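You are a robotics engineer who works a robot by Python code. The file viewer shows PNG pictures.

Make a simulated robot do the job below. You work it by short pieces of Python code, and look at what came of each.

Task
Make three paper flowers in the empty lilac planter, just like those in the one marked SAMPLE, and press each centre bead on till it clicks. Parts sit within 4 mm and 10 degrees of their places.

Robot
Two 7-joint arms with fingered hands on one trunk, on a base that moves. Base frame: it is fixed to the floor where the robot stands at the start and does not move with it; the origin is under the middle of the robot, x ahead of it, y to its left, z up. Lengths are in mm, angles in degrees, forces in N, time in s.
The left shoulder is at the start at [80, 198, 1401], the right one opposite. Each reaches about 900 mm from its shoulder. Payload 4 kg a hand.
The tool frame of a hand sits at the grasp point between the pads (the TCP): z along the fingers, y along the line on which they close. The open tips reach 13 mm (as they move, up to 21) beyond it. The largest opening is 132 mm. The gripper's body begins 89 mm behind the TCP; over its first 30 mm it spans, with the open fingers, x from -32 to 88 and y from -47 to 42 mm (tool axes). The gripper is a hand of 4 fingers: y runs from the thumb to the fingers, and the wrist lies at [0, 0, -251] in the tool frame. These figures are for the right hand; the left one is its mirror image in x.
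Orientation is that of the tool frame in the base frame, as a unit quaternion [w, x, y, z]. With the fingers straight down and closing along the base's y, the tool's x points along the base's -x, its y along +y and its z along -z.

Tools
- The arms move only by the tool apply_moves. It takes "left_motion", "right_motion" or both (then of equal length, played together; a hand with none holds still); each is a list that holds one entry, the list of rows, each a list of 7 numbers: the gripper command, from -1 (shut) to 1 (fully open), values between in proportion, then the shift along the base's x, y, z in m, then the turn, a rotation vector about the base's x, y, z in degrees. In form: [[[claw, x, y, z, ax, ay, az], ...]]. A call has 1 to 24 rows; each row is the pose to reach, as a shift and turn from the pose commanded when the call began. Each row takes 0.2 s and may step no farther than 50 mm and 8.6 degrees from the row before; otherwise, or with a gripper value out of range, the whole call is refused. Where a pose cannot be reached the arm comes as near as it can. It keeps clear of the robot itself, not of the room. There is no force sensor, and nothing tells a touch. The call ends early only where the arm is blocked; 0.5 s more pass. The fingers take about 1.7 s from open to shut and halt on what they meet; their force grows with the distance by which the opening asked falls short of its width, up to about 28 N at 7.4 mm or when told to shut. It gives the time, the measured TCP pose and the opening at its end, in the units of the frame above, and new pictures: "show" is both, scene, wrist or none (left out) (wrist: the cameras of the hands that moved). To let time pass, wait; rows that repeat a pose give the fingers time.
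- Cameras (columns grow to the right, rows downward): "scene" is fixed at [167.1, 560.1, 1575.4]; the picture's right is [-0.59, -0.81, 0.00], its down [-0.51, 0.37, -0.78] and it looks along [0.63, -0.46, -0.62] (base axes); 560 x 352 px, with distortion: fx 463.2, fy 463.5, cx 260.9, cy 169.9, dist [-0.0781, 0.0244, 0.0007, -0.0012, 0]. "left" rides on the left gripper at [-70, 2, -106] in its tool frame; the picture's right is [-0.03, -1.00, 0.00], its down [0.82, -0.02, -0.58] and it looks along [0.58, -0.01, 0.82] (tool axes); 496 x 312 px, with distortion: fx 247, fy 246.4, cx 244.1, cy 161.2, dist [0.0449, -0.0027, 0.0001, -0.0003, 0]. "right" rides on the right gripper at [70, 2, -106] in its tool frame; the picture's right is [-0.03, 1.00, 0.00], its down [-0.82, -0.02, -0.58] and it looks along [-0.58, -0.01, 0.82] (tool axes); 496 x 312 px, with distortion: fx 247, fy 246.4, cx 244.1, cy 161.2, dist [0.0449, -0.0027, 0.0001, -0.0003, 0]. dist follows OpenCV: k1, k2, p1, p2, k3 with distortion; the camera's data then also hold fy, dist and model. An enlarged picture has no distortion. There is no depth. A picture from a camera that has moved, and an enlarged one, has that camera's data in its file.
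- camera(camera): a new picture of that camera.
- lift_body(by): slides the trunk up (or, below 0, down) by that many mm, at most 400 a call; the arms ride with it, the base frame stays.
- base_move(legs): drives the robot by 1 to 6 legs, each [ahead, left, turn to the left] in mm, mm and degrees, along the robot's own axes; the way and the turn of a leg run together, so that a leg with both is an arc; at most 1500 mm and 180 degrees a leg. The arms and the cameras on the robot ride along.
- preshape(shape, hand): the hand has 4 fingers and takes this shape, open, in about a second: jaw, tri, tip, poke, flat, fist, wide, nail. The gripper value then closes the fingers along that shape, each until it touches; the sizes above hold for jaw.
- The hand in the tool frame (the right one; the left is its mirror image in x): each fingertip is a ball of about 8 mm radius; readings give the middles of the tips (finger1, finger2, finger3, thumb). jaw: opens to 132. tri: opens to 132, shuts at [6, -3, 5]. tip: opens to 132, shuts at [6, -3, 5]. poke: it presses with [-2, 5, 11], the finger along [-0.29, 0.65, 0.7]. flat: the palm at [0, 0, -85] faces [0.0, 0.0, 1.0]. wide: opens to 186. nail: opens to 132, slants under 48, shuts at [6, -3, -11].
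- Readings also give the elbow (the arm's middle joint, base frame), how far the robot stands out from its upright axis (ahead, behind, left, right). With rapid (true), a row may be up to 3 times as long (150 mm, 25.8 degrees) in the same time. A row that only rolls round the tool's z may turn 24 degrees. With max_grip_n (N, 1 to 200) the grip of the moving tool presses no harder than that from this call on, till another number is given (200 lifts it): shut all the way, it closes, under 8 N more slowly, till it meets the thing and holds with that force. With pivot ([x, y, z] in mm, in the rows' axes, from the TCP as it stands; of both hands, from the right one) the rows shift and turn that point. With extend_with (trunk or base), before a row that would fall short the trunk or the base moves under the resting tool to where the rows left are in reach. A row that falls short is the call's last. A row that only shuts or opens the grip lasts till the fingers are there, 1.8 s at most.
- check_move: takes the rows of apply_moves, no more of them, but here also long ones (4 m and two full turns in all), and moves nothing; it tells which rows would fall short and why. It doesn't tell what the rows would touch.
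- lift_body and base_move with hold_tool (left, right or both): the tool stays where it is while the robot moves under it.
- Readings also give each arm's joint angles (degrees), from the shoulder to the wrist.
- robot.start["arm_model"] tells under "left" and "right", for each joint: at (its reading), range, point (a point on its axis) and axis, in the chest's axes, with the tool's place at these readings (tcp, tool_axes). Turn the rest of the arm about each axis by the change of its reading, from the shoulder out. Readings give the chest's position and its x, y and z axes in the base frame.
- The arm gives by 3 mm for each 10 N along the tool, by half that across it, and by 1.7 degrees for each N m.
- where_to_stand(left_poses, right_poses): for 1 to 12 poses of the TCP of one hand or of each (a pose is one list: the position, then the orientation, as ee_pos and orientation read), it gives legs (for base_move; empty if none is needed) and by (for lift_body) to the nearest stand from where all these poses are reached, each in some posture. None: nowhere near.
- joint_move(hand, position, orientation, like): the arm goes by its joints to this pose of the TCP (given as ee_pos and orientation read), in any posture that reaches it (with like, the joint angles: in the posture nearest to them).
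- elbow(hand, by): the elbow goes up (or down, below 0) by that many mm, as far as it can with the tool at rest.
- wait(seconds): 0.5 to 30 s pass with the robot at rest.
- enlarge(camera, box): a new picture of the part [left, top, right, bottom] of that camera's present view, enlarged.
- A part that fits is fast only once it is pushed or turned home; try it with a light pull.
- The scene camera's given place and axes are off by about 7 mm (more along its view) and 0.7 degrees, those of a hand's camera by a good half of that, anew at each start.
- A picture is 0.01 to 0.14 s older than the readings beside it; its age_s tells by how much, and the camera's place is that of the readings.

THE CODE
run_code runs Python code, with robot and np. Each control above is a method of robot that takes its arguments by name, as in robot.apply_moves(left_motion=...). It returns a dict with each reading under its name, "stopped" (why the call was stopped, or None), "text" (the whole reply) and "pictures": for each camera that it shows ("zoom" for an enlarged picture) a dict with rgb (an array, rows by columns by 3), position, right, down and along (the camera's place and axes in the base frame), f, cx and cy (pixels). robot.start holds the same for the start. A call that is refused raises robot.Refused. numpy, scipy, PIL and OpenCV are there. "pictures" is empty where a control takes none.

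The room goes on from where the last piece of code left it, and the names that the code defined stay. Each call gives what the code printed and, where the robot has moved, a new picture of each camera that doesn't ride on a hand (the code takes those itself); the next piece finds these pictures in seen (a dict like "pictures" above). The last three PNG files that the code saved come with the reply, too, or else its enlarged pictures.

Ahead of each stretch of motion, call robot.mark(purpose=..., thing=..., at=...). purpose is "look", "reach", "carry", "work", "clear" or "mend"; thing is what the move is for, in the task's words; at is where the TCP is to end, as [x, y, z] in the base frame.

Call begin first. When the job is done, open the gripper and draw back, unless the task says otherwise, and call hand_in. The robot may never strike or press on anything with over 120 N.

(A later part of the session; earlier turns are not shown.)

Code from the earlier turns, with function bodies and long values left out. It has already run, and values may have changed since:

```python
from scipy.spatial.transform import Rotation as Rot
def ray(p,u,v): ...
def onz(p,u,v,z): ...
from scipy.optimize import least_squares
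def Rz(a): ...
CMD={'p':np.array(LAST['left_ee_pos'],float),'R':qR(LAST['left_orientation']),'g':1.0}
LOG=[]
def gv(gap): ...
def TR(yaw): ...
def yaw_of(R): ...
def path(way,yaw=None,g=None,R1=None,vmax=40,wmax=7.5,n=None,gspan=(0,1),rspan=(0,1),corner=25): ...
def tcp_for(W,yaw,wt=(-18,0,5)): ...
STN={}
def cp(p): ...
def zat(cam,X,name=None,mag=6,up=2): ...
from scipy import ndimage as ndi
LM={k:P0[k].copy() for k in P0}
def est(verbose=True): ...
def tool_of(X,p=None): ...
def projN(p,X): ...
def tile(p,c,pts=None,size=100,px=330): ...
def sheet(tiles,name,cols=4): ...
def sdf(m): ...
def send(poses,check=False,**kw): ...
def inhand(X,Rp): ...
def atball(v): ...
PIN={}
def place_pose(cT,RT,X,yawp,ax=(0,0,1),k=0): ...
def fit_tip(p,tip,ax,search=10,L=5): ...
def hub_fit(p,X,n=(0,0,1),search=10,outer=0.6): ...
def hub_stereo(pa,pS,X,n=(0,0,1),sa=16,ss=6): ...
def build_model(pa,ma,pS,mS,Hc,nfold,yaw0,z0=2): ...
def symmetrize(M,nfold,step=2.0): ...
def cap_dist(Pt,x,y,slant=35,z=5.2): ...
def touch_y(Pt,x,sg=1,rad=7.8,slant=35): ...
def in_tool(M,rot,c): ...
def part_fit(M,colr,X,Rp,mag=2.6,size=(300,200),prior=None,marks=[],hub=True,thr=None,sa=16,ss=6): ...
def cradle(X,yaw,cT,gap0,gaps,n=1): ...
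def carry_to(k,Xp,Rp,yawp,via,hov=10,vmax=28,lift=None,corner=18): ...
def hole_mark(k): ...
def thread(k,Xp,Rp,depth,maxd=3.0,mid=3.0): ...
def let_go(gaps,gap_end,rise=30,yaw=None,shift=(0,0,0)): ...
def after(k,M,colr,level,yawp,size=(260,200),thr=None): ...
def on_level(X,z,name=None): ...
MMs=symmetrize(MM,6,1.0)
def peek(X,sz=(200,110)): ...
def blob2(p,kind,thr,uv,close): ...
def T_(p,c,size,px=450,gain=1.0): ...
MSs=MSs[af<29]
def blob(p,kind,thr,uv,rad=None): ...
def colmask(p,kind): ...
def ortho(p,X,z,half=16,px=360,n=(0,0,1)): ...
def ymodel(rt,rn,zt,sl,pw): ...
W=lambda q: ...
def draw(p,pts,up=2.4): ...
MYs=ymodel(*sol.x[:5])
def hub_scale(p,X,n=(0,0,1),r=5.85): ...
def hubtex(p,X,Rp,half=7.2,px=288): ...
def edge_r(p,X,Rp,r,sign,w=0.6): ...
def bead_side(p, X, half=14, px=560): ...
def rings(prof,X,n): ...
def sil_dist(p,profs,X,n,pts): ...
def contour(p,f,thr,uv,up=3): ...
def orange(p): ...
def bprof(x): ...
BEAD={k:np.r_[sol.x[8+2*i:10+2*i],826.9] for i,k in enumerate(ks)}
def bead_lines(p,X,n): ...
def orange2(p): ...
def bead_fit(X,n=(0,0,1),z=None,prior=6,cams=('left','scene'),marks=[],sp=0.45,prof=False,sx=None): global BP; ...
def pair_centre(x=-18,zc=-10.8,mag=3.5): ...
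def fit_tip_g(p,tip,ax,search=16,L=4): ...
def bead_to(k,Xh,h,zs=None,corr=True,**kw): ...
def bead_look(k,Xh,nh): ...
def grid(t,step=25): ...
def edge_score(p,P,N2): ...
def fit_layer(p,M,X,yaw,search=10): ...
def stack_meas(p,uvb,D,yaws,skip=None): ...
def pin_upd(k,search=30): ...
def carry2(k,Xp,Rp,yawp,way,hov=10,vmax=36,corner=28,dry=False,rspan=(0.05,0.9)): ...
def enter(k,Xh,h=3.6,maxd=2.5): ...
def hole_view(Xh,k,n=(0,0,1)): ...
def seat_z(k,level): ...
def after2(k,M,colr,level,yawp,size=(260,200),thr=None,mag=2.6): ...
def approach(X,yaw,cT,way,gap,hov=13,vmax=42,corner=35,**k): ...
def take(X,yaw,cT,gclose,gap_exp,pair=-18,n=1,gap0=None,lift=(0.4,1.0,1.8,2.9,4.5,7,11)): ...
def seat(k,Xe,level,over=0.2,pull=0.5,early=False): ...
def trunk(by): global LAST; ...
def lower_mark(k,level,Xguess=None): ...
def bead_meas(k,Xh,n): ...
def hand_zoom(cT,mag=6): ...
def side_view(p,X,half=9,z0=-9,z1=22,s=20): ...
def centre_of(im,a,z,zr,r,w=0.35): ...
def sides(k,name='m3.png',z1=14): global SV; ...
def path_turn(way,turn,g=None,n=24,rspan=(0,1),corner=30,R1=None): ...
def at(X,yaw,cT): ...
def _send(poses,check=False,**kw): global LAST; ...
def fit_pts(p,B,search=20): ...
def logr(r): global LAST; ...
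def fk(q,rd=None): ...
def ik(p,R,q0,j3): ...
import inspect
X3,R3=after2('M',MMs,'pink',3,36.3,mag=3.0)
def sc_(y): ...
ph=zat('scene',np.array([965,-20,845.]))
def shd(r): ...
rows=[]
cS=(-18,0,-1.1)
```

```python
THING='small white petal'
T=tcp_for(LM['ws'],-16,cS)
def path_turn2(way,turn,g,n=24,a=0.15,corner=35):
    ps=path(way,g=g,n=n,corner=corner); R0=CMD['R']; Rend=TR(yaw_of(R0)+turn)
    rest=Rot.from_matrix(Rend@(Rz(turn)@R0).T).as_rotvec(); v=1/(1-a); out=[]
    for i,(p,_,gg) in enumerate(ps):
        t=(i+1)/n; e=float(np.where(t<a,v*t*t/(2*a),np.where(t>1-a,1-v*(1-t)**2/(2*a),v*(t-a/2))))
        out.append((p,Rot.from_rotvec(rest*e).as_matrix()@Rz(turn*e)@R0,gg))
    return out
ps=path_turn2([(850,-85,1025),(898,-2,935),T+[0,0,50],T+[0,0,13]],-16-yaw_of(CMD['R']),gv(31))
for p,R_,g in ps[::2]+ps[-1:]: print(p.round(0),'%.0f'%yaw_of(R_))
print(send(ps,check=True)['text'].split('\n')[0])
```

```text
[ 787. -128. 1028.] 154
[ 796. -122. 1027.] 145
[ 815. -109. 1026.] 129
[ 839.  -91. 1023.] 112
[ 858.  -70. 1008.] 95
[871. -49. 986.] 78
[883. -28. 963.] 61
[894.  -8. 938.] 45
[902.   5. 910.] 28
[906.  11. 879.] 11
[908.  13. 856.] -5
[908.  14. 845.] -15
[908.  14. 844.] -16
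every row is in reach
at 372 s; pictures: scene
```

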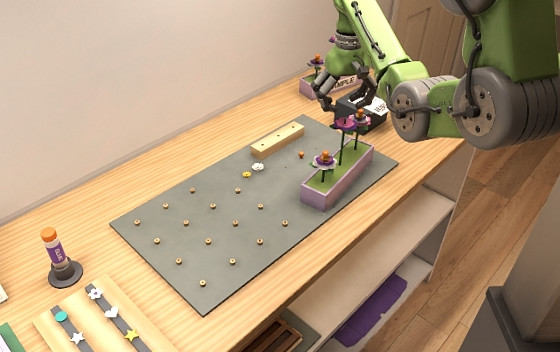

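```python
robot.mark(purpose='reach',thing=THING,at=[float(a) for a in T])
send(ps)
Xw=on_level(LM['ws'],LM['ws'][2])
Xw2,Rw=part_fit(MSs,'white',Xw,Rz(56),mag=3.5,size=(260,140),thr=(0.68,0.68),prior=4)
```

```text
t 377.5 cmd [907.82   13.504 843.788] yaw -16.0 err [ 1.48   0.696 -1.088] rot [ 0.129  0.098 -0.098] gap 32.6 stopped None
   tips [[-17.8, 23.8, -11.1], [17.5, 23.6, -10.2], [17.9, -23.4, -11.1], [-18.3, -24.2, -11.3]] q [38.9, 0.0, 55.0, 23.5, 151.8, 93.9, -136.8] chest [278.6, -119.3, 1426.9]
scene [924.672   8.871 831.888] stereo [924.695   9.224 831.981] 0.6
locate [-0.17  -0.529  0.012] [-0.018  0.006  0.008] res mm [0.021 0.002]
part [924.648   9.299 833.16 ] tilt 7.2 n [-0.115 -0.05 ] yaw 35.9 err 0.14 | tool [-17.704   1.066   8.633] n [ 0.098 -0.08 ] | est-cmd [-0.467 -0.335 -1.968]
at 377 s; pictures: scene, m2.png, m.png
```

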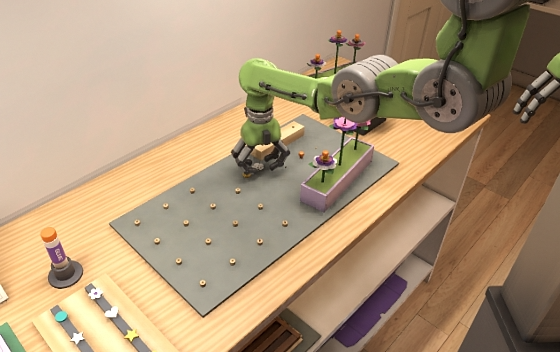

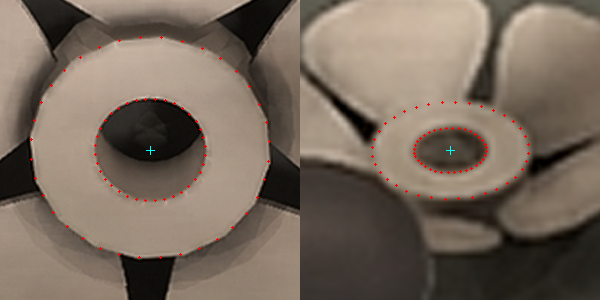

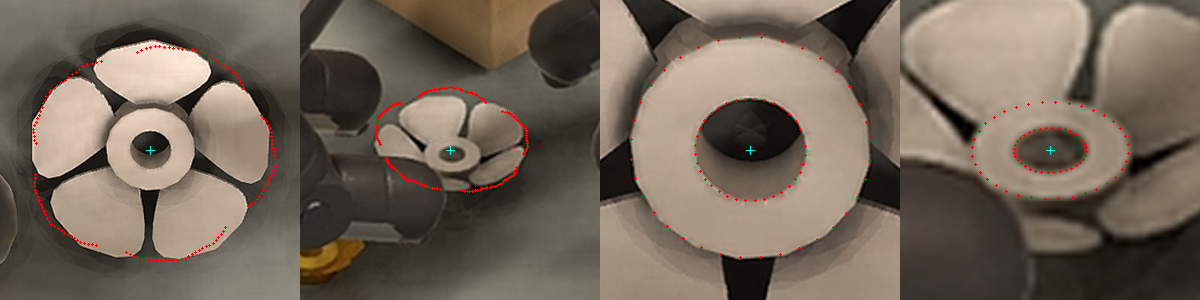

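```python
STN.pop(('left',len(LOG)-1),None)
Xw=on_level(LM['ws'],LM['ws'][2])
Xw2,Rw=part_fit(MSs,'white',Xw,Rz(56),mag=3.5,size=(260,140),thr=(0.45,0.36),prior=6)
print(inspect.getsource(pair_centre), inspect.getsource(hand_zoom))
```

```text
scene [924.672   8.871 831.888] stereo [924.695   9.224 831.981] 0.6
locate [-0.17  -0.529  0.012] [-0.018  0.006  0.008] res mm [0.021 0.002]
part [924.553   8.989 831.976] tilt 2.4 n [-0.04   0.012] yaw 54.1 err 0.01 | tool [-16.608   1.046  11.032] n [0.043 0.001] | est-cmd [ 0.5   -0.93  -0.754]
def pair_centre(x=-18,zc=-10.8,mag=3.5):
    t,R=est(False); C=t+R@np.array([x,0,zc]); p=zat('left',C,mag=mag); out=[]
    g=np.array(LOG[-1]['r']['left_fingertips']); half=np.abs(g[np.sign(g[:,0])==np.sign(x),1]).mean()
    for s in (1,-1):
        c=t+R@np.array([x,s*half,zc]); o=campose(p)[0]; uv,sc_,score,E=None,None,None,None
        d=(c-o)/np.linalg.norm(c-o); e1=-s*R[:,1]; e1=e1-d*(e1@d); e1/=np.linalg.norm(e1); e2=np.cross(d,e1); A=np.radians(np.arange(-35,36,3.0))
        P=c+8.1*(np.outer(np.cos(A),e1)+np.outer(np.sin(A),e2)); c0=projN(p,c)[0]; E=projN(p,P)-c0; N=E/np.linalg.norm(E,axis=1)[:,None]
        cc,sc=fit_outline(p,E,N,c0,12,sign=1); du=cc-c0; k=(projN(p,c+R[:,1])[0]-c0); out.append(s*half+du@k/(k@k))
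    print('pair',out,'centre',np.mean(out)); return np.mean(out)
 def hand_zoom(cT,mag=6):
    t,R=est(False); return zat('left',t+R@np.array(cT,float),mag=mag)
at 377 s; pictures: m2.png, m.png
```

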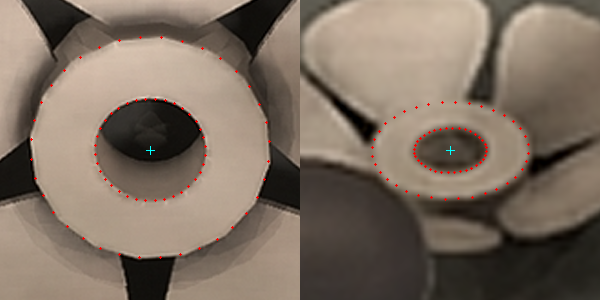

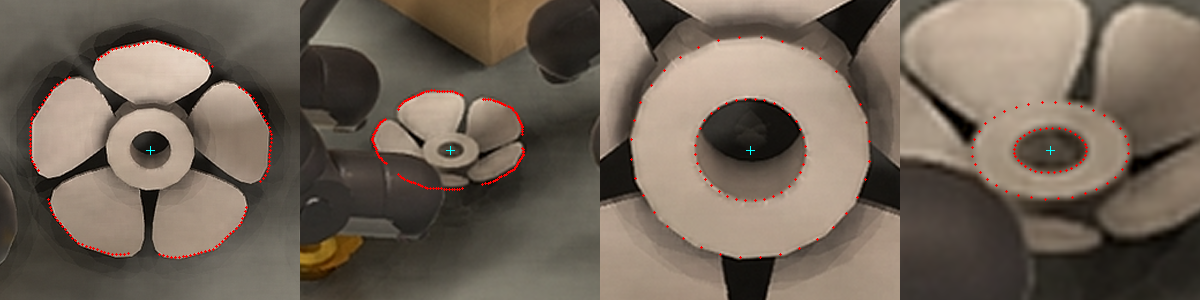

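```python
take(Xw2,-17.5,cS,gv(11),19.5,gap0=31)
t,R=est(False); Xq=t+R@np.array(cS)
Xq,Rq=part_fit(MSs,'white',Xq,Rz(54.3),mag=3.5,size=(260,140),thr=(0.45,0.36),prior=10)
```

```text
t 379.7 cmd [906.886  15.332 831.631] yaw -17.4 err [-0.086 -0.232 -0.031] rot [-0.201  0.116  0.191] gap 19.4 stopped None
   tips [[-17.9, 18.3, -11.1], [18.6, 16.6, -11.5], [18.7, -16.6, -10.8], [-18.1, -19.9, -11.0]] q [39.4, 0.9, 52.8, 23.2, 153.1, 91.5, -137.7] chest [278.7, -119.2, 1426.9]
half width 19.1 expected 19.5
t 381.7 cmd [906.886  15.332 842.631] yaw -17.4 err [ 0.414  0.268 -0.531] rot [-0.219  0.003  0.191] gap 18.7 stopped None
   tips [[-17.8, 17.9, -10.3], [17.4, 16.7, -11.8], [18.3, -15.0, -10.9], [-17.5, -18.7, -10.9]] q [39.4, -0.5, 55.1, 23.8, 152.3, 93.5, -138.5] chest [278.6, -119.2, 1426.9]
part [924.659   8.869 842.201] tilt 0.8 n [-0.012 -0.007] yaw 54.8 err 0.00 | tool [-18.607  -0.717  -0.602] n [ 0.007 -0.014] | est-cmd [ 0.236 -0.205 -1.068]
at 382 s; pictures: scene, m.png
```

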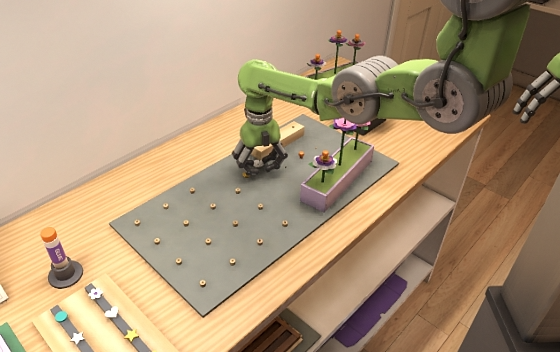

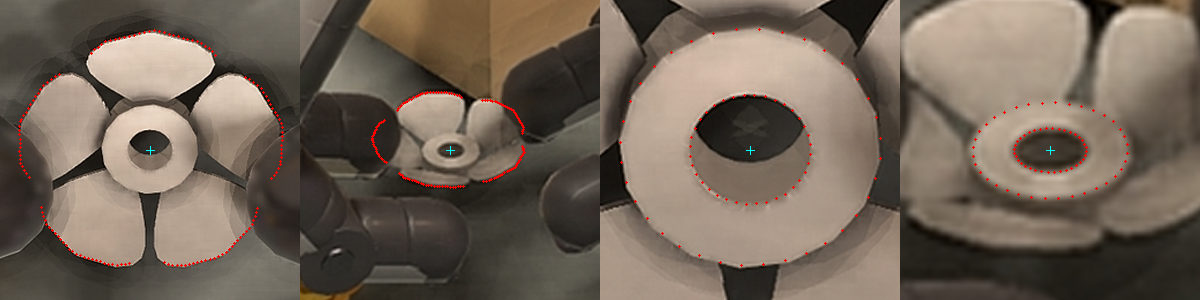

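```python
tip=PIN['M'][2]; cT,RT=inhand(Xq,Rq); T,R1=place_pose(cT,RT,tip+[0,0,10],16.4+216); print(T,yaw_of(R1))
def path_turn3(way,R1,sign,g=None,n=24,a=0.12,corner=30):
    ps=path(way,g=g,n=n,corner=corner); R0=CMD['R']; turn=(yaw_of(R1)-yaw_of(R0))%360
    if sign<0: turn-=360
    rest=Rot.from_matrix(R1@(Rz(turn)@R0).T).as_rotvec(); v=1/(1-a); out=[]
    for i,(p,_,gg) in enumerate(ps):
        t=(i+1)/n; e=float(np.where(t<a,v*t*t/(2*a),np.where(t>1-a,1-v*(1-t)**2/(2*a),v*(t-a/2))))
        out.append((p,Rot.from_rotvec(rest*e).as_matrix()@Rz(turn*e)@R0,gg))
    return out
ps=path_turn3([CMD['p']+[0,0,45],(895,-5,945),(850,-80,T[2]+10),(815,-112,T[2]+9),T],R1,1)
for p,R_,g in ps[::2]+ps[-1:]: print(p.round(0),'%.0f'%yaw_of(R_))
print(send(ps,check=True)['text'].split('\n')[0])
```

```text
[ 785.099 -128.797 1020.825] 160.16465799238298
[907.  15. 844.] -16
[907.  15. 856.] -4
[906.  14. 879.] 12
[902.   7. 910.] 29
[894.  -6. 941.] 46
[883. -24. 967.] 63
[871. -46. 992.] 80
[ 858.  -67. 1015.] 97
[ 839.  -89. 1029.] 113
[ 815. -110. 1028.] 130
[ 796. -123. 1024.] 147
[ 786. -128. 1021.] 159
[ 785. -129. 1021.] 160
every row is in reach
at 382 s; pictures: scene
```

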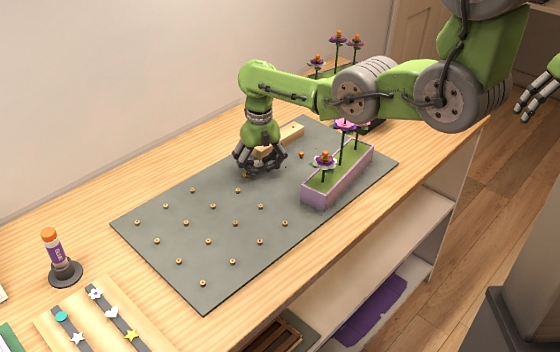

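```python
robot.mark(purpose='carry',thing=THING,at=[float(a) for a in T-[0,0,22]])
send(ps)
t,R=est(False); Xh,Rh=t+R@cT,R@RT
Xh,Rh=part_fit(MSs,'white',Xh,Rh,mag=3.5,size=(260,140),thr=(0.45,0.42),prior=10,sa=24,ss=9)
print('offset',Xh-PIN['M'][2])
```

```text
t 387.1 cmd [ 785.099 -128.797 1020.825] yaw 160.2 err [ 0.301 -0.003 -0.825] rot [ 0.166  0.3   -0.088] gap 18.6 stopped None
   tips [[-17.8, 17.9, -10.3], [17.4, 16.7, -11.8], [18.3, -15.0, -10.9], [-17.5, -18.7, -10.9]] q [15.4, -31.4, 74.4, 70.2, 118.1, 149.1, 29.5] chest [277.4, -120.7, 1426.8]
part [ 769.477 -123.653 1019.827] tilt 0.2 n [-0.002 -0.003] yaw -127.4 err 0.20 | tool [-17.702  -0.716   1.57 ] n [ 0.   -0.01] | est-cmd [ 0.753 -1.614  0.588]
offset [ 1.644 -1.838  8.528]
at 387 s; pictures: scene, m.png
```

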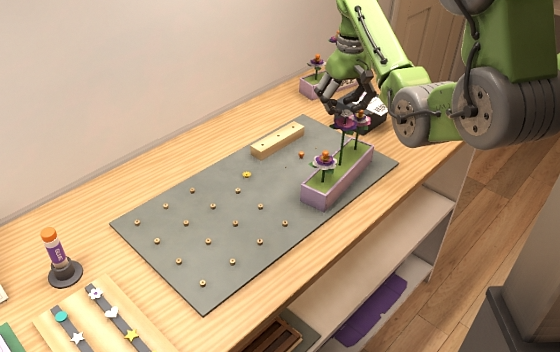

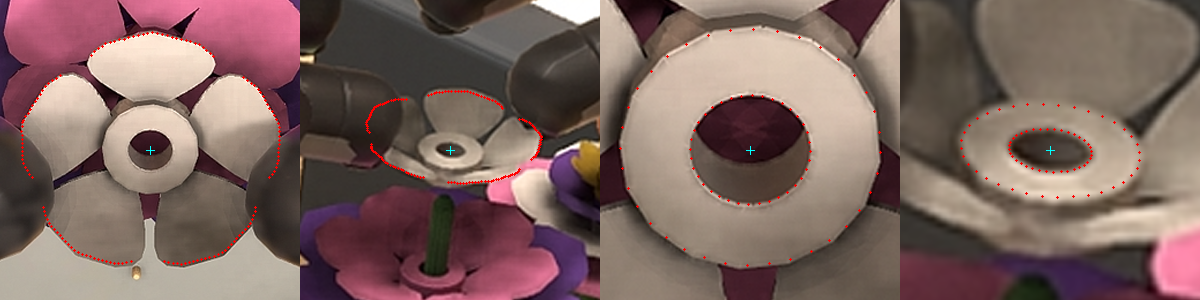

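```python
STN.pop(('left',len(LOG)-1),None)
pa=zat('left',X3,mag=2.6)
Pw=MMs@R3.T+X3; uvp=projN(pa,Pw)
m=ndi.gaussian_filter(colmask(pa,'pink'),0.6)>0.07
Sp=sdf(m)+0.3
uvh=projN(pa,Xh)[0]
sel=(np.linalg.norm(uvp-uvh,axis=1)>np.linalg.norm(projN(pa,MSs@Rh.T+Xh)-uvh,axis=1).max()+8)&(uvp[:,1]<uvh[1]-20)&(uvp[:,1]>5)
def f(x):
    u=uvp[sel]+x; return ndi.map_coordinates(Sp,[u[:,1],u[:,0]],order=1,mode='nearest')
s=least_squares(f,[0,0],loss='soft_l1',f_scale=1); print(s.x,sel.sum(),np.median(np.abs(s.fun)))
sheet([tile(pa,projN(pa,X3)[0],uvp[sel]+s.x,330,600)],'m2.png')
mk=[(pa,X3,projN(pa,X3)[0]+s.x)]
Xh2,Rh2=part_fit(MSs,'white',Xh,Rh,mag=3.5,size=(260,140),thr=(0.45,0.42),prior=10,sa=24,ss=9,marks=mk)
print('offset',Xh2-PIN['M'][2])
```

```text
[-3.909  2.415] 216 0.4233346799308464
part [ 768.059 -122.062 1021.018] tilt 0.8 n [ 0.012 -0.005] yaw -127.6 err 0.25 | tool [-18.152  -0.691   0.623] n [ 0.015 -0.012] | est-cmd [-0.227 -0.143  0.834]
offset [ 0.227 -0.247  9.719]
at 387 s; pictures: m2.png, m.png
```

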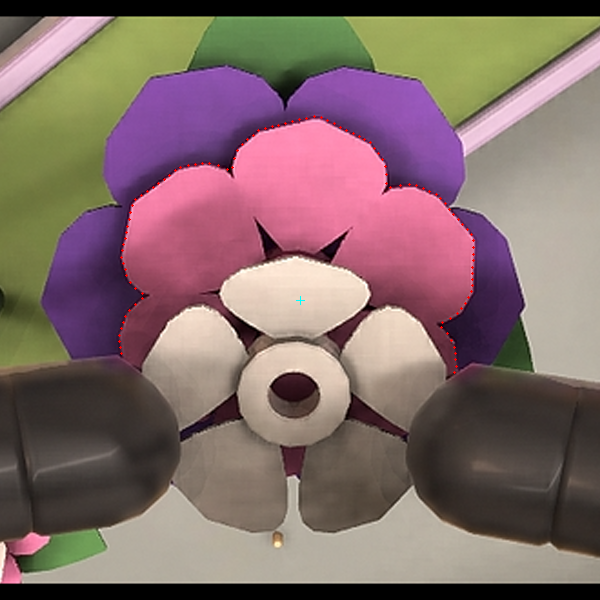

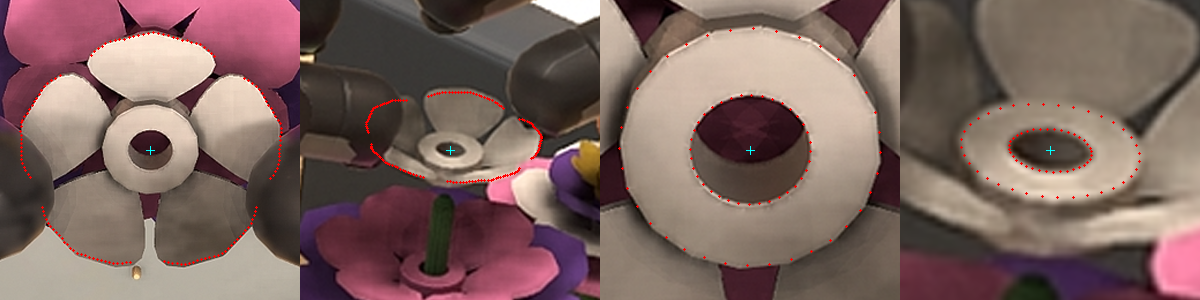

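```python
Xe=enter('M',Xh2,3.3); hole_view(Xe,'M')
```

```text
t 388.1 cmd [ 784.872 -128.551 1014.406] yaw 160.2 err [ 0.828 -0.749 -0.106] rot [-0.213  0.134 -0.091] gap 18.6 stopped None
   tips [[-17.8, 17.9, -10.3], [17.4, 16.7, -11.8], [18.3, -15.0, -10.9], [-17.5, -18.7, -10.9]] q [15.5, -31.1, 72.3, 71.8, 119.5, 147.6, 30.7] chest [277.3, -120.7, 1426.8]
est-cmd [ 0.666 -0.806 -0.431] [-0.157 -0.033 -0.165]
at 388 s; pictures: scene, m3.png
```

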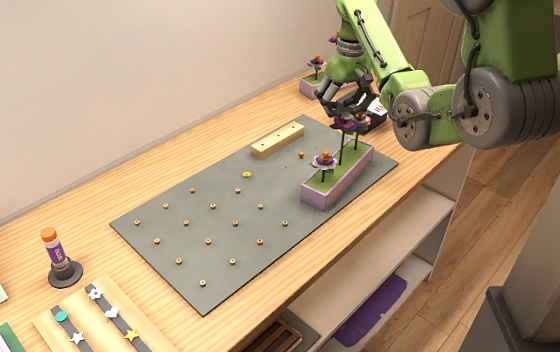

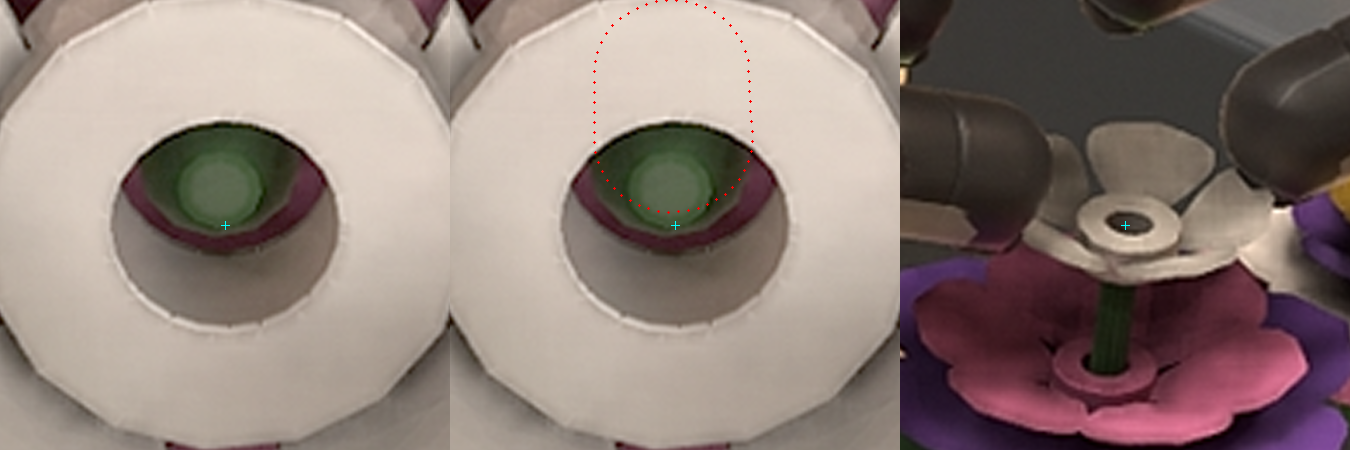

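```python
hole=LM['holeM']; dd=np.r_[(hole-Xe)[:2],0]*0.6
tot=Xe[2]-seat_z('M',4)+0.1; p0=CMD['p'].copy(); n=int(np.ceil(tot/3.0)); s=np.linspace(0,1,n+1)[1:]; s=1-(1-s)**1.25
print(tot,n,dd)
send([(p0+dd*np.clip((tot*u-3)/max(tot-5,0.5),0,1)-[0,0,tot*u],CMD['R'],CMD['g']) for i,u in enumerate(s)])
Xs=Xe+dd-[0,0,tot]
tl=pin_upd('M'); col,ax,tip=PIN['M']
pa=zat('left',tip); uv,sc,E=fit_tip_g(pa,tip,ax,search=22); sheet(tl+[tile(pa,uv,E,120,300)],'m2.png'); print('hand pin',uv-projN(pa,tip)[0],'%.1f'%sc)
Xs,Rs=part_fit(MSs,'white',Xs,Rh2,mag=3.5,size=(260,140),thr=(0.45,0.42),hub=False,prior=15,marks=[(pa,tip,uv)] if sc>4 else [])
print('seat',Xs[2]-seat_z('M',4), Xs-hole)
```

```text
14.095348886752936 5 [ 0.34  -0.619  0.   ]
t 389.5 cmd [ 785.212 -129.169 1000.311] yaw 160.2 err [-0.512  0.469  0.689] rot [-0.213  0.133  0.022] gap 18.6 stopped None
   tips [[-17.8, 17.9, -10.3], [17.4, 16.7, -11.8], [18.3, -15.0, -10.9], [-17.5, -18.7, -10.9]] q [15.4, -29.9, 68.6, 73.1, 121.7, 144.9, 33.0] chest [277.3, -120.6, 1426.8]
pin M green [ -0.322   0.419 133.799] score 6.5 | edges [ -0.423   0.519 133.798] 5.8
hand pin [-0.2    4.733] 6.2
part [ 767.096 -123.001 1000.91 ] tilt 3.0 n [0.04  0.034] yaw -128.1 err 0.20 | tool [-18.267  -0.337   0.562] n [ 0.032 -0.057] | est-cmd [-1.075 -0.409  1.271]
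seat 0.3059952138302151 [ -1.303  -0.155 123.406]
at 389 s; pictures: scene, m2.png, m.png
```

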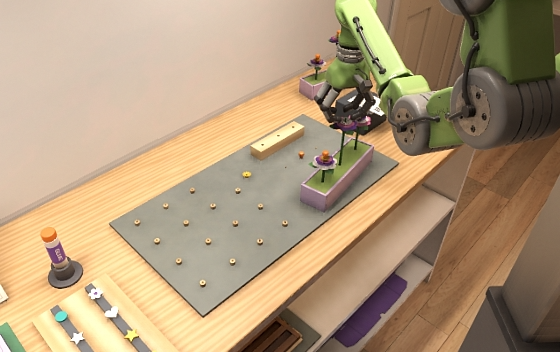

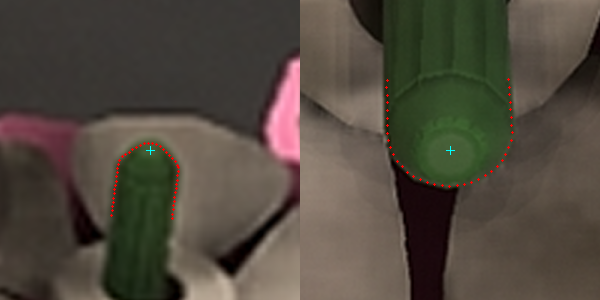

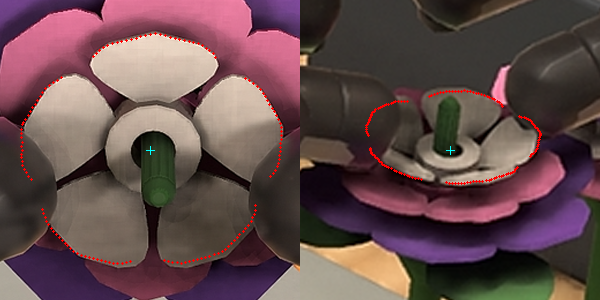

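```python
let_go([26,32],30,rise=30)
X4,R4=after2('M',MSs,'white',4,16.4,size=(200,140),thr=(0.45,0.42),mag=3.5)
pS=zat('scene',LM['y1']); uv=projN(pS,LM['y1'])[0]
Sd=sdf(blob(pS,'yellow',0.12,uv))+0.3
My=MYs[::max(1,len(MYs)//150)]
def scy(y):
    def f(x):
        Pw=My@Rz(x[2]).T+[x[0],x[1],LM['y1'][2]]; u=projN(pS,Pw); return ndi.map_coordinates(Sd,[u[:,1],u[:,0]],order=1,mode='nearest')
    s=least_squares(f,[LM['y1'][0],LM['y1'][1],y],loss='soft_l1',f_scale=2); return s.cost,s.x
res=sorted([scy(y) for y in range(0,36,6)],key=lambda a:a[0])
for r in res: print(r)
x=res[0][1]; Xy=np.array([x[0],x[1],LM['y1'][2]])
sheet([tile(pS,projN(pS,Xy)[0],projN(pS,My@Rz(x[2]).T+Xy),100,400)],'m3.png')
```

```text
t 391.7 cmd [ 785.212 -129.169 1030.311] yaw 160.2 err [-1.412 -0.031  0.189] rot [-0.233  0.02   0.021] gap 30.8 stopped None
   tips [[-17.9, 23.4, -10.7], [17.8, 22.0, -11.4], [18.0, -23.4, -10.3], [-17.4, -23.4, -10.9]] q [15.4, -32.3, 76.3, 70.4, 116.7, 150.9, 28.0] chest [277.2, -120.6, 1426.8]
pin M green [ -0.037   0.562 133.799] score 6.5 | edges [ -0.364   0.832 133.797] 4.9
hand pin [-0.2    1.567] 6.3
part [ 767.946 -122.426 1001.318] tilt 2.0 n [-0.027 -0.022] yaw 17.3 err 0.48 | tool [-17.524  -0.66   30.338] n [-0.009  0.019] | est-cmd [-1.377 -0.098  1.481]
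seat dz 0.7 off axis [-0.113 -0.355  0.002]
(np.float64(147.75042808016823), array([916.836,  49.531,   7.826]))
(np.float64(147.75042808029397), array([916.836,  49.531,   7.826]))
(np.float64(147.75042808056776), array([916.836,  49.531,   7.826]))
(np.float64(147.75397286207), array([916.827,  49.536,  43.719]))
(np.float64(147.75397286214363), array([916.827,  49.536,   7.719]))
(np.float64(147.7539728679875), array([916.827,  49.536,   7.719]))
at 392 s; pictures: scene, m2.png, m.png, m3.png
```

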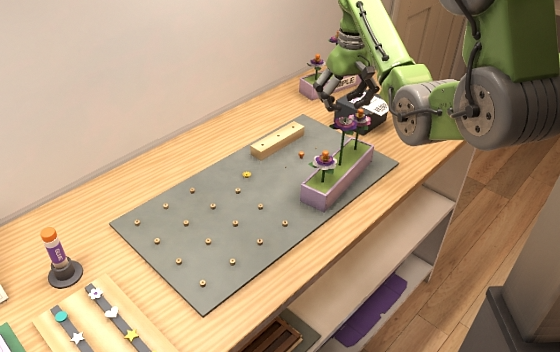

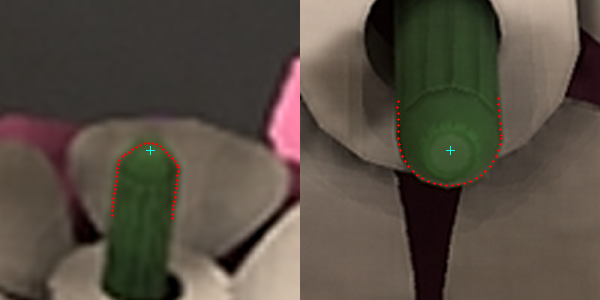

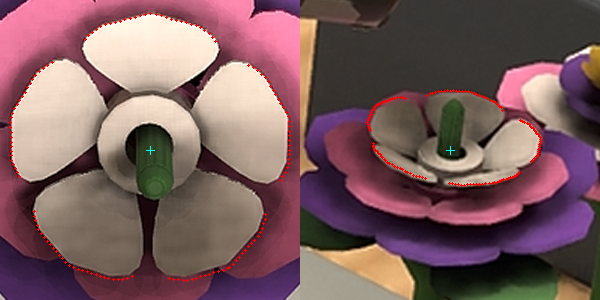

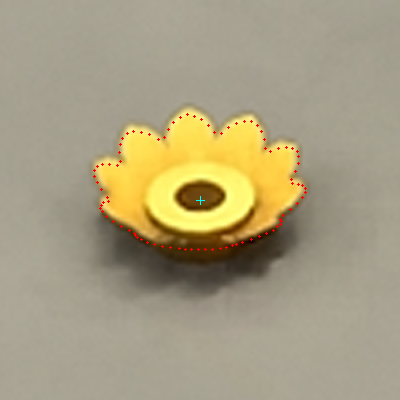

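```python
THING='yellow centre'
cY=(-18,0,-2.7)
approach(LM['y1'],150,cY,[(850,-85,1025),(915,10,925)],24,hov=12)
Xy=on_level(LM['y1'],LM['y1'][2])
Xy2,Ry=part_fit(MYs,'yellow',Xy,Rz(6),mag=4.5,size=(240,110),prior=4)
```

```text
t 394.3 cmd [932.949  40.226 841.154] yaw 150.0 err [ 0.251 -0.126 -0.354] rot [ 0.03   0.111 -0.018] gap 24.8 stopped None
   tips [[-18.5, 20.1, -10.5], [17.9, 19.2, -9.9], [17.9, -19.9, -10.8], [-18.1, -21.5, -11.1]] q [42.1, 13.1, 29.6, 40.6, 149.2, 100.2, 23.3] chest [279.4, -119.1, 1427.0]
scene [917.36   49.226 831.854] stereo [917.772  49.346 831.666] 0.66
locate [-0.422 -0.418 -0.072] [-0.014  0.015 -0.009] res mm [-0.022 -0.007]
part [918.315  48.59  830.888] tilt 1.6 n [-0.027  0.008] yaw 7.5 err 0.16 | tool [-17.237  -0.612  10.124] n [-0.029  0.009] | est-cmd [ 0.002 -0.78  -0.16 ]
at 394 s; pictures: scene, m2.png, m.png
```

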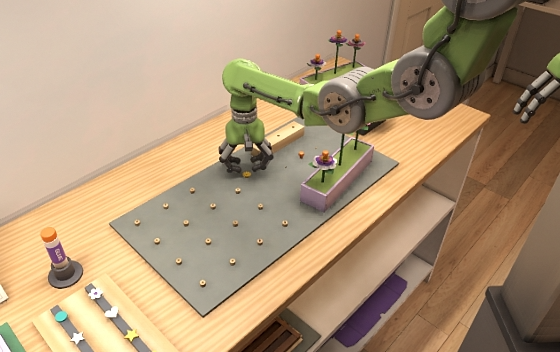

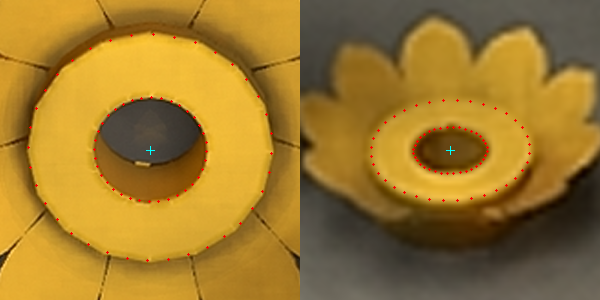

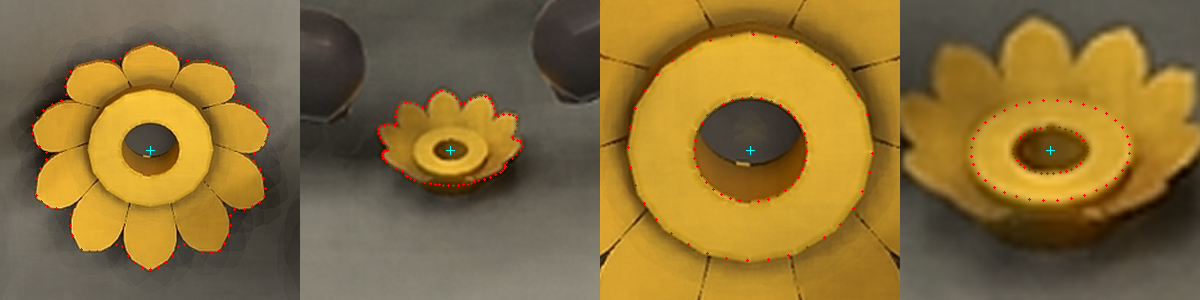

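```python
Xym=0.5*(Xy+Xy2); print(tool_of(Xym)); 
take(Xym,151.3,cY,gv(3),15.8,gap0=23)
t,R=est(False); Xq=t+R@np.array([-18,0,-2.1])
Xq,Rq=part_fit(MYs,'yellow',Xq,Rz(7.4),mag=4.5,size=(240,110),prior=10)
```

```text
[-17.769  -0.644   9.674]
t 396.3 cmd [933.657  41.021 828.798] yaw 151.3 err [-0.557 -0.221  0.002] rot [ 0.197  0.287 -0.051] gap 13.7 stopped None
   tips [[-17.5, 15.0, -11.1], [18.6, 12.3, -10.9], [18.0, -11.3, -12.4], [-19.1, -16.4, -11.2]] q [42.0, 14.7, 27.2, 39.4, 150.1, 97.6, 25.8] chest [279.5, -119.0, 1427.0]
half width 15.7 expected 15.8
t 398.2 cmd [933.657  41.021 839.798] yaw 151.3 err [0.843 1.479 0.402] rot [ 0.168  0.176 -0.051] gap 12.5 stopped None
   tips [[-18.5, 14.0, -11.7], [17.4, 12.1, -11.2], [18.0, -11.3, -12.4], [-19.1, -16.4, -11.2]] q [42.1, 13.3, 29.2, 40.6, 149.0, 100.1, 24.6] chest [279.5, -119.0, 1427.0]
part [918.997  49.706 840.017] tilt 1.7 n [-0.028  0.009] yaw 7.4 err 0.10 | tool [-16.919  -1.274  -0.345] n [-0.033  0.005] | est-cmd [-0.444 -0.575 -0.199]
at 398 s; pictures: scene, m.png
```

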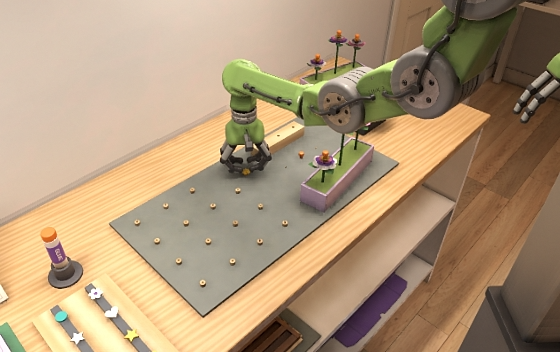

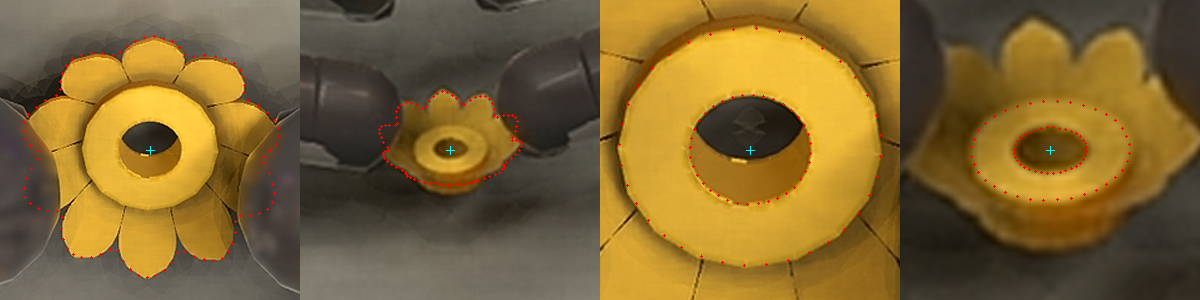

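```python
a=zat('left',Xq,mag=6); ua,sa_,sca,Ea=hub_fit(a,Xq,search=10)
import time; time.sleep(1.5)
robot.camera(camera='left')
b=zat('left',Xq,mag=6); ub,sb_,scb,Eb=hub_fit(b,Xq,search=10)
print(ua,sa_,ub,sb_)
pS=zat('scene',Xq); q=dict(pS); q['rgb']=(255*(pS['rgb']/255.)**0.6).astype(np.uint8)
pa=zat('left',Xq,mag=4); qa=dict(pa); qa['rgb']=(255*(pa['rgb']/255.)**0.6).astype(np.uint8)
sheet([tile(q,projN(pS,Xq)[0],None,110,650),tile(qa,projN(pa,Xq)[0],None,280,650)],'m.png')
```

```text
[249.08  153.397] 0.9958333333333333 [249.08  153.397] 0.9958333333333333
at 398 s; pictures: m.png
```

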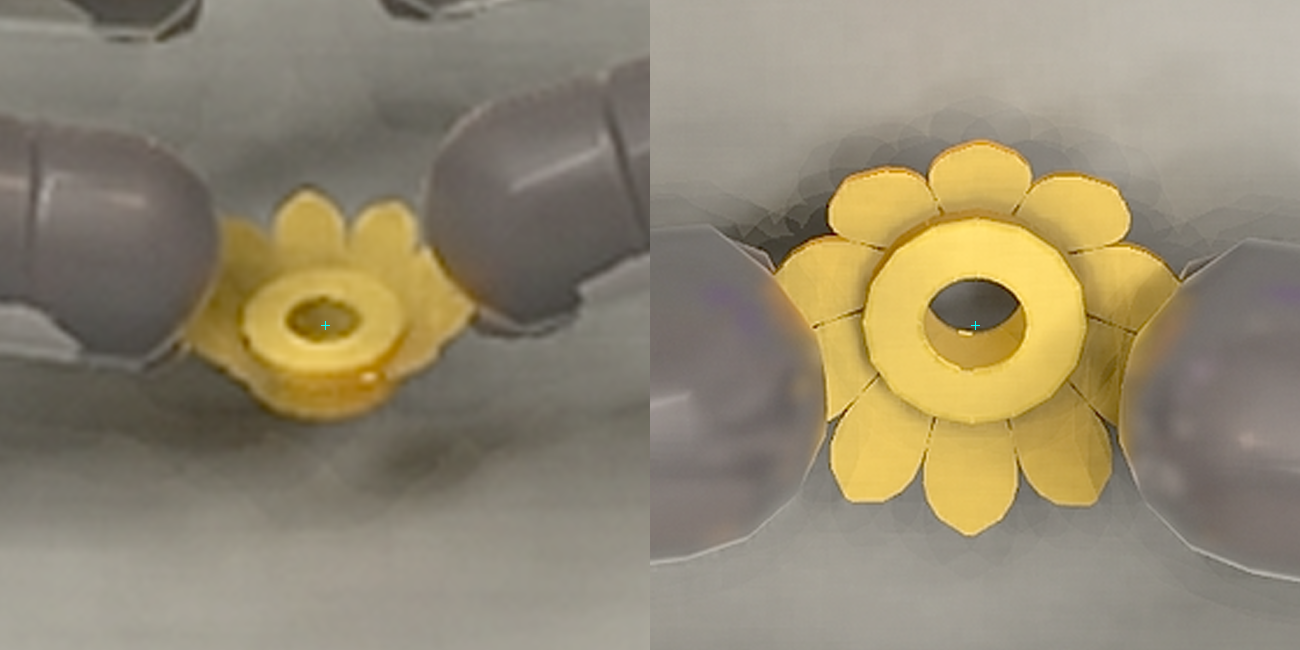

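```python
Xh,Rh=carry2('M',Xq,Rq,10.2,[(912,10,-90),(850,-80,10),(815,-112,9)],hov=11,vmax=30)
mk=lower_mark('M',4)
Xh,Rh=part_fit(MYs,'yellow',Xh,Rh,mag=4.5,size=(240,110),prior=10,sa=24,ss=9)
print('offset',Xh-PIN['M'][2])
```

```text
T [ 782.666 -130.565 1021.405] yaw 154.0
t 401.5 cmd [ 782.666 -130.565 1021.405] yaw 154.0 err [-0.366  0.265  0.195] rot [ 0.184 -0.118 -0.264] gap 11.3 stopped None
   tips [[-17.8, 12.8, -10.0], [18.3, 10.8, -12.3], [18.0, -11.3, -12.4], [-17.7, -15.0, -9.6]] q [15.5, -30.1, 74.6, 68.4, 115.5, 153.1, 20.0] chest [276.6, -120.2, 1427.3]
lower hub [ 767.92  -122.734 1000.604] [-0.141 -0.66   0.   ] 4.1499168551663965 hand [2.533 5.667] 4.8859817612298
part [ 767.507 -123.421 1022.603] tilt 3.1 n [0.048 0.023] yaw 9.7 err 0.18 | tool [-16.706  -1.203   0.204] n [ 0.    -0.038] | est-cmd [-0.708 -1.32   0.855]
offset [-0.527 -1.406 11.302]
at 402 s; pictures: scene, m2.png, m.png
```

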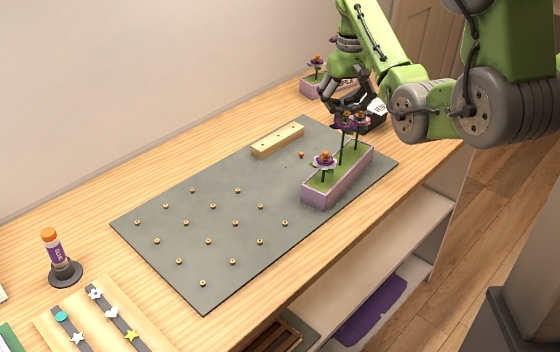

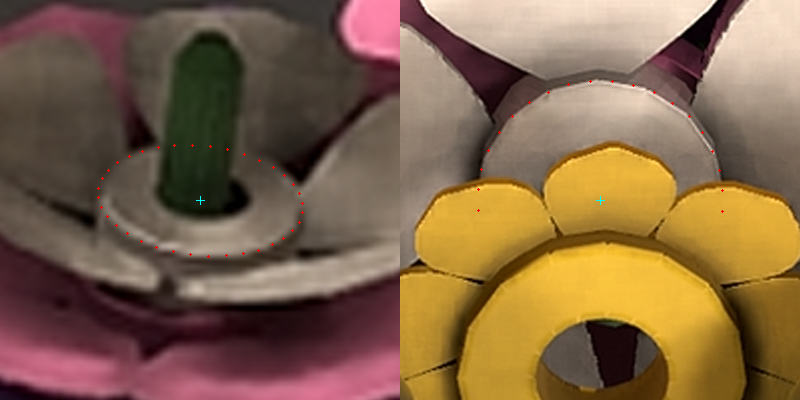

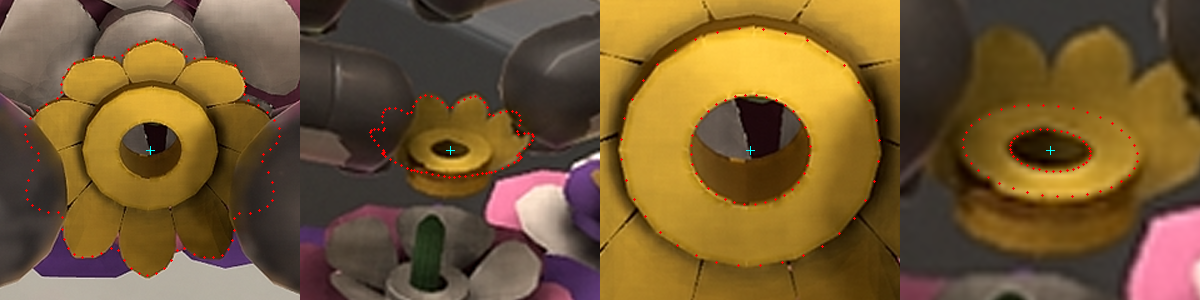

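```python
print([round(seat_z('M',l),2) for l in range(1,6)])
pin_upd('M')
STN.pop(('left',len(LOG)-1),None)
Xh2,Rh2=part_fit(MYs,'yellow',Xh,Rh,mag=4.5,size=(240,110),prior=10,sa=24,ss=9,marks=[mk])
print('offset',Xh2-PIN['M'][2])
```

```text
[np.float64(987.25), np.float64(991.7), np.float64(996.15), np.float64(1000.6), np.float64(1005.05)]
pin M green [ -0.133   0.551 133.799] score 6.5 | edges [ -0.151   0.41  133.799] 5.4
part [ 766.56  -122.155 1023.538] tilt 3.7 n [0.063 0.012] yaw 9.8 err 0.25 | tool [-17.21   -1.172  -0.743] n [ 0.018 -0.035] | est-cmd [-1.22  -0.237  0.827]
offset [-1.688  0.282 12.235]
at 402 s; pictures: m.png
```

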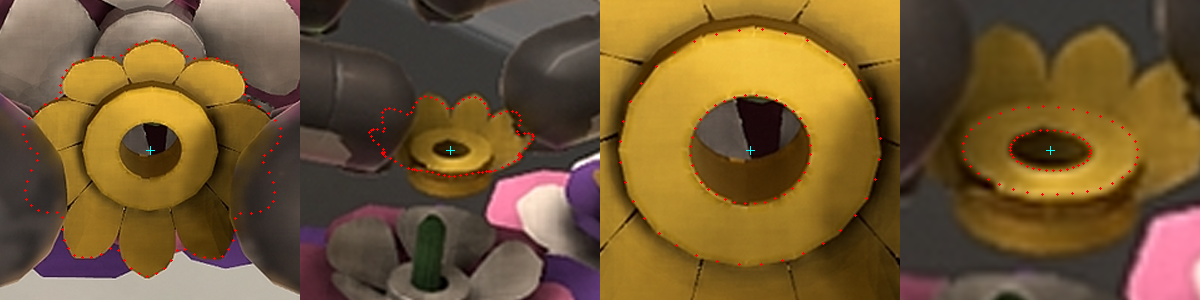

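```python
Xe=enter('M',Xh2,4.6); hole_view(Xe,'M')
```

```text
t 402.5 cmd [ 784.354 -130.846 1013.77 ] yaw 154.0 err [-1.054 -0.554  0.43 ] rot [ 0.208 -0.004 -0.401] gap 11.3 stopped None
   tips [[-17.8, 12.8, -10.0], [18.3, 10.8, -12.3], [18.0, -11.3, -12.4], [-17.7, -15.0, -9.6]] q [15.6, -28.8, 72.1, 69.0, 116.8, 151.7, 21.2] chest [276.8, -120.1, 1427.3]
est-cmd [-0.635 -0.621  0.047] [ 0.14  -0.045 -0.471]
at 403 s; pictures: scene, m3.png
```

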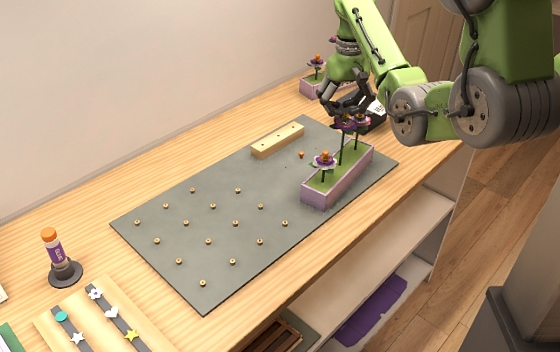

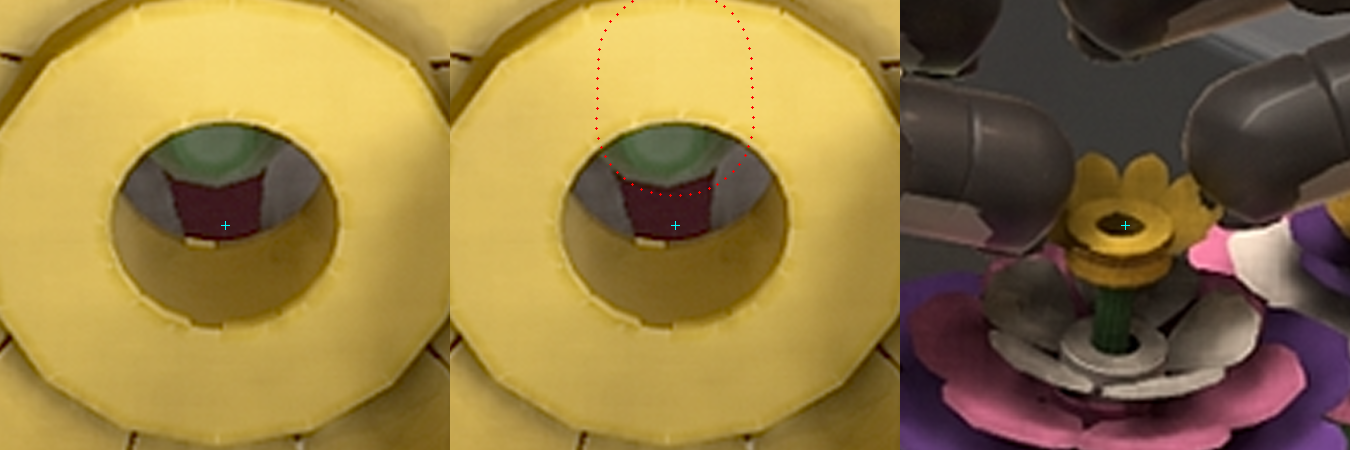

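```python
d=CMD['R']@np.array([-0.35,0.2,0]); d[2]=0
tot=Xe[2]-seat_z('M',5)-0.2; p0=CMD['p'].copy(); n=5; s=np.array([0.15,0.4,0.65,0.87,1.0])
print(tot)
send([(p0+d-[0,0,tot*u],CMD['R'],CMD['g']) for u in s])
Xs=Xe-[0,0,tot]
tl=pin_upd('M',search=14); col,ax,tip=PIN['M']
pa=zat('left',tip); uv,sc,E=fit_tip_g(pa,tip,ax,search=22); sheet(tl+[tile(pa,uv,E,120,300)],'m2.png'); print('hand pin',uv-projN(pa,tip)[0],'%.1f'%sc)
Xs,Rs=part_fit(MYs,'yellow',Xs,Rh2,mag=4.5,size=(240,110),hub=False,prior=10,marks=[(pa,tip,uv)] if sc>4 else [])
print('seat',Xs[2]-seat_z('M',5), Xs-hole)
```

```text
10.64935886258279
t 403.7 cmd [ 783.952 -130.873 1003.121] yaw 154.0 err [-0.652 -0.227  0.279] rot [ 0.096  0.019 -0.373] gap 11.4 stopped None
   tips [[-17.6, 14.2, -10.7], [18.3, 10.8, -12.3], [18.0, -11.3, -12.4], [-18.2, -14.7, -11.2]] q [15.6, -27.9, 69.2, 70.2, 118.3, 149.8, 22.7] chest [276.8, -120.1, 1427.3]
pin M green [ -0.841   0.666 133.796] score 7.0 | edges [ -1.162   0.823 133.793] 5.0
hand pin [-3.467  1.9  ] 6.4
part [ 768.287 -122.261 1005.019] tilt 1.6 n [ 0.029 -0.001] yaw 9.7 err 0.27 | tool [-17.028  -0.989  -0.635] n [-0.008 -0.01 ] | est-cmd [-0.865  0.197  0.675]
seat -0.03512270381327198 [ -0.112   0.586 127.515]
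at 404 s; pictures: scene, m2.png, m.png
```

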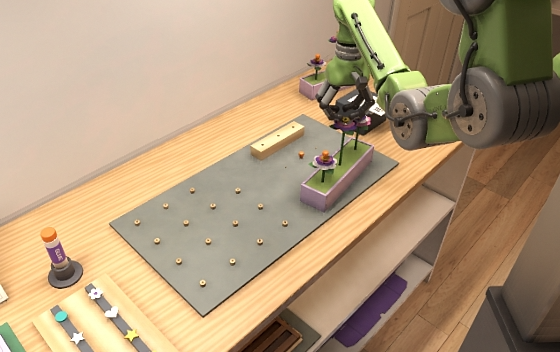

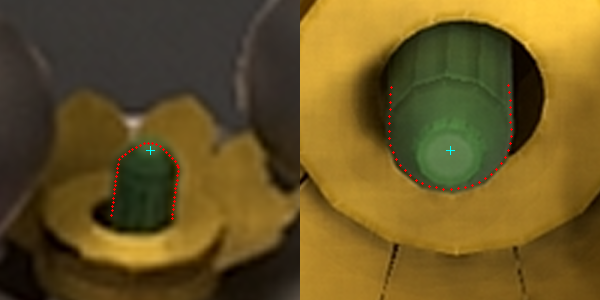

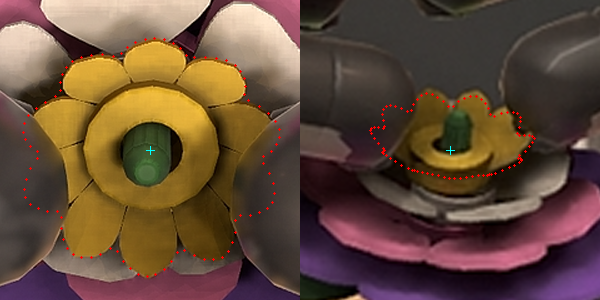

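```python
let_go([18,24],22,rise=30)
X5,R5=after2('M',MYs,'yellow',5,10.2,size=(170,110),mag=4.5)
print(BEAD)
```

```text
t 405.9 cmd [ 783.952 -130.873 1033.121] yaw 154.0 err [ 1.048 -0.427 -0.521] rot [ 0.184 -0.118 -0.264] gap 22.4 stopped None
   tips [[-17.7, 18.2, -11.0], [18.0, 19.2, -11.0], [18.2, -19.0, -10.8], [-17.9, -19.3, -11.5]] q [15.6, -30.3, 77.6, 66.5, 113.5, 155.5, 17.9] chest [276.6, -120.1, 1427.3]
pin M green [ -0.133   0.551 133.799] score 7.1 | edges [ -0.225   0.43  133.799] 5.3
hand pin [-3.033  0.933] 7.0
part [ 768.607 -122.115 1004.907] tilt 0.2 n [ 0.003 -0.001] yaw 9.4 err 0.32 | tool [-17.073  -1.517  29.63 ] n [-0.027  0.001] | est-cmd [ 0.135 -0.498  0.879]
seat dz -0.1 off axis [ 0.423  0.32  -0.   ]
{'b1': array([886.042, -51.165, 826.9  ]), 'b2': array([ 894.404, -110.756,  826.9  ]), 'b3': array([ 902.62, -170.19,  826.9 ])}
at 406 s; pictures: scene, m2.png, m.png
```

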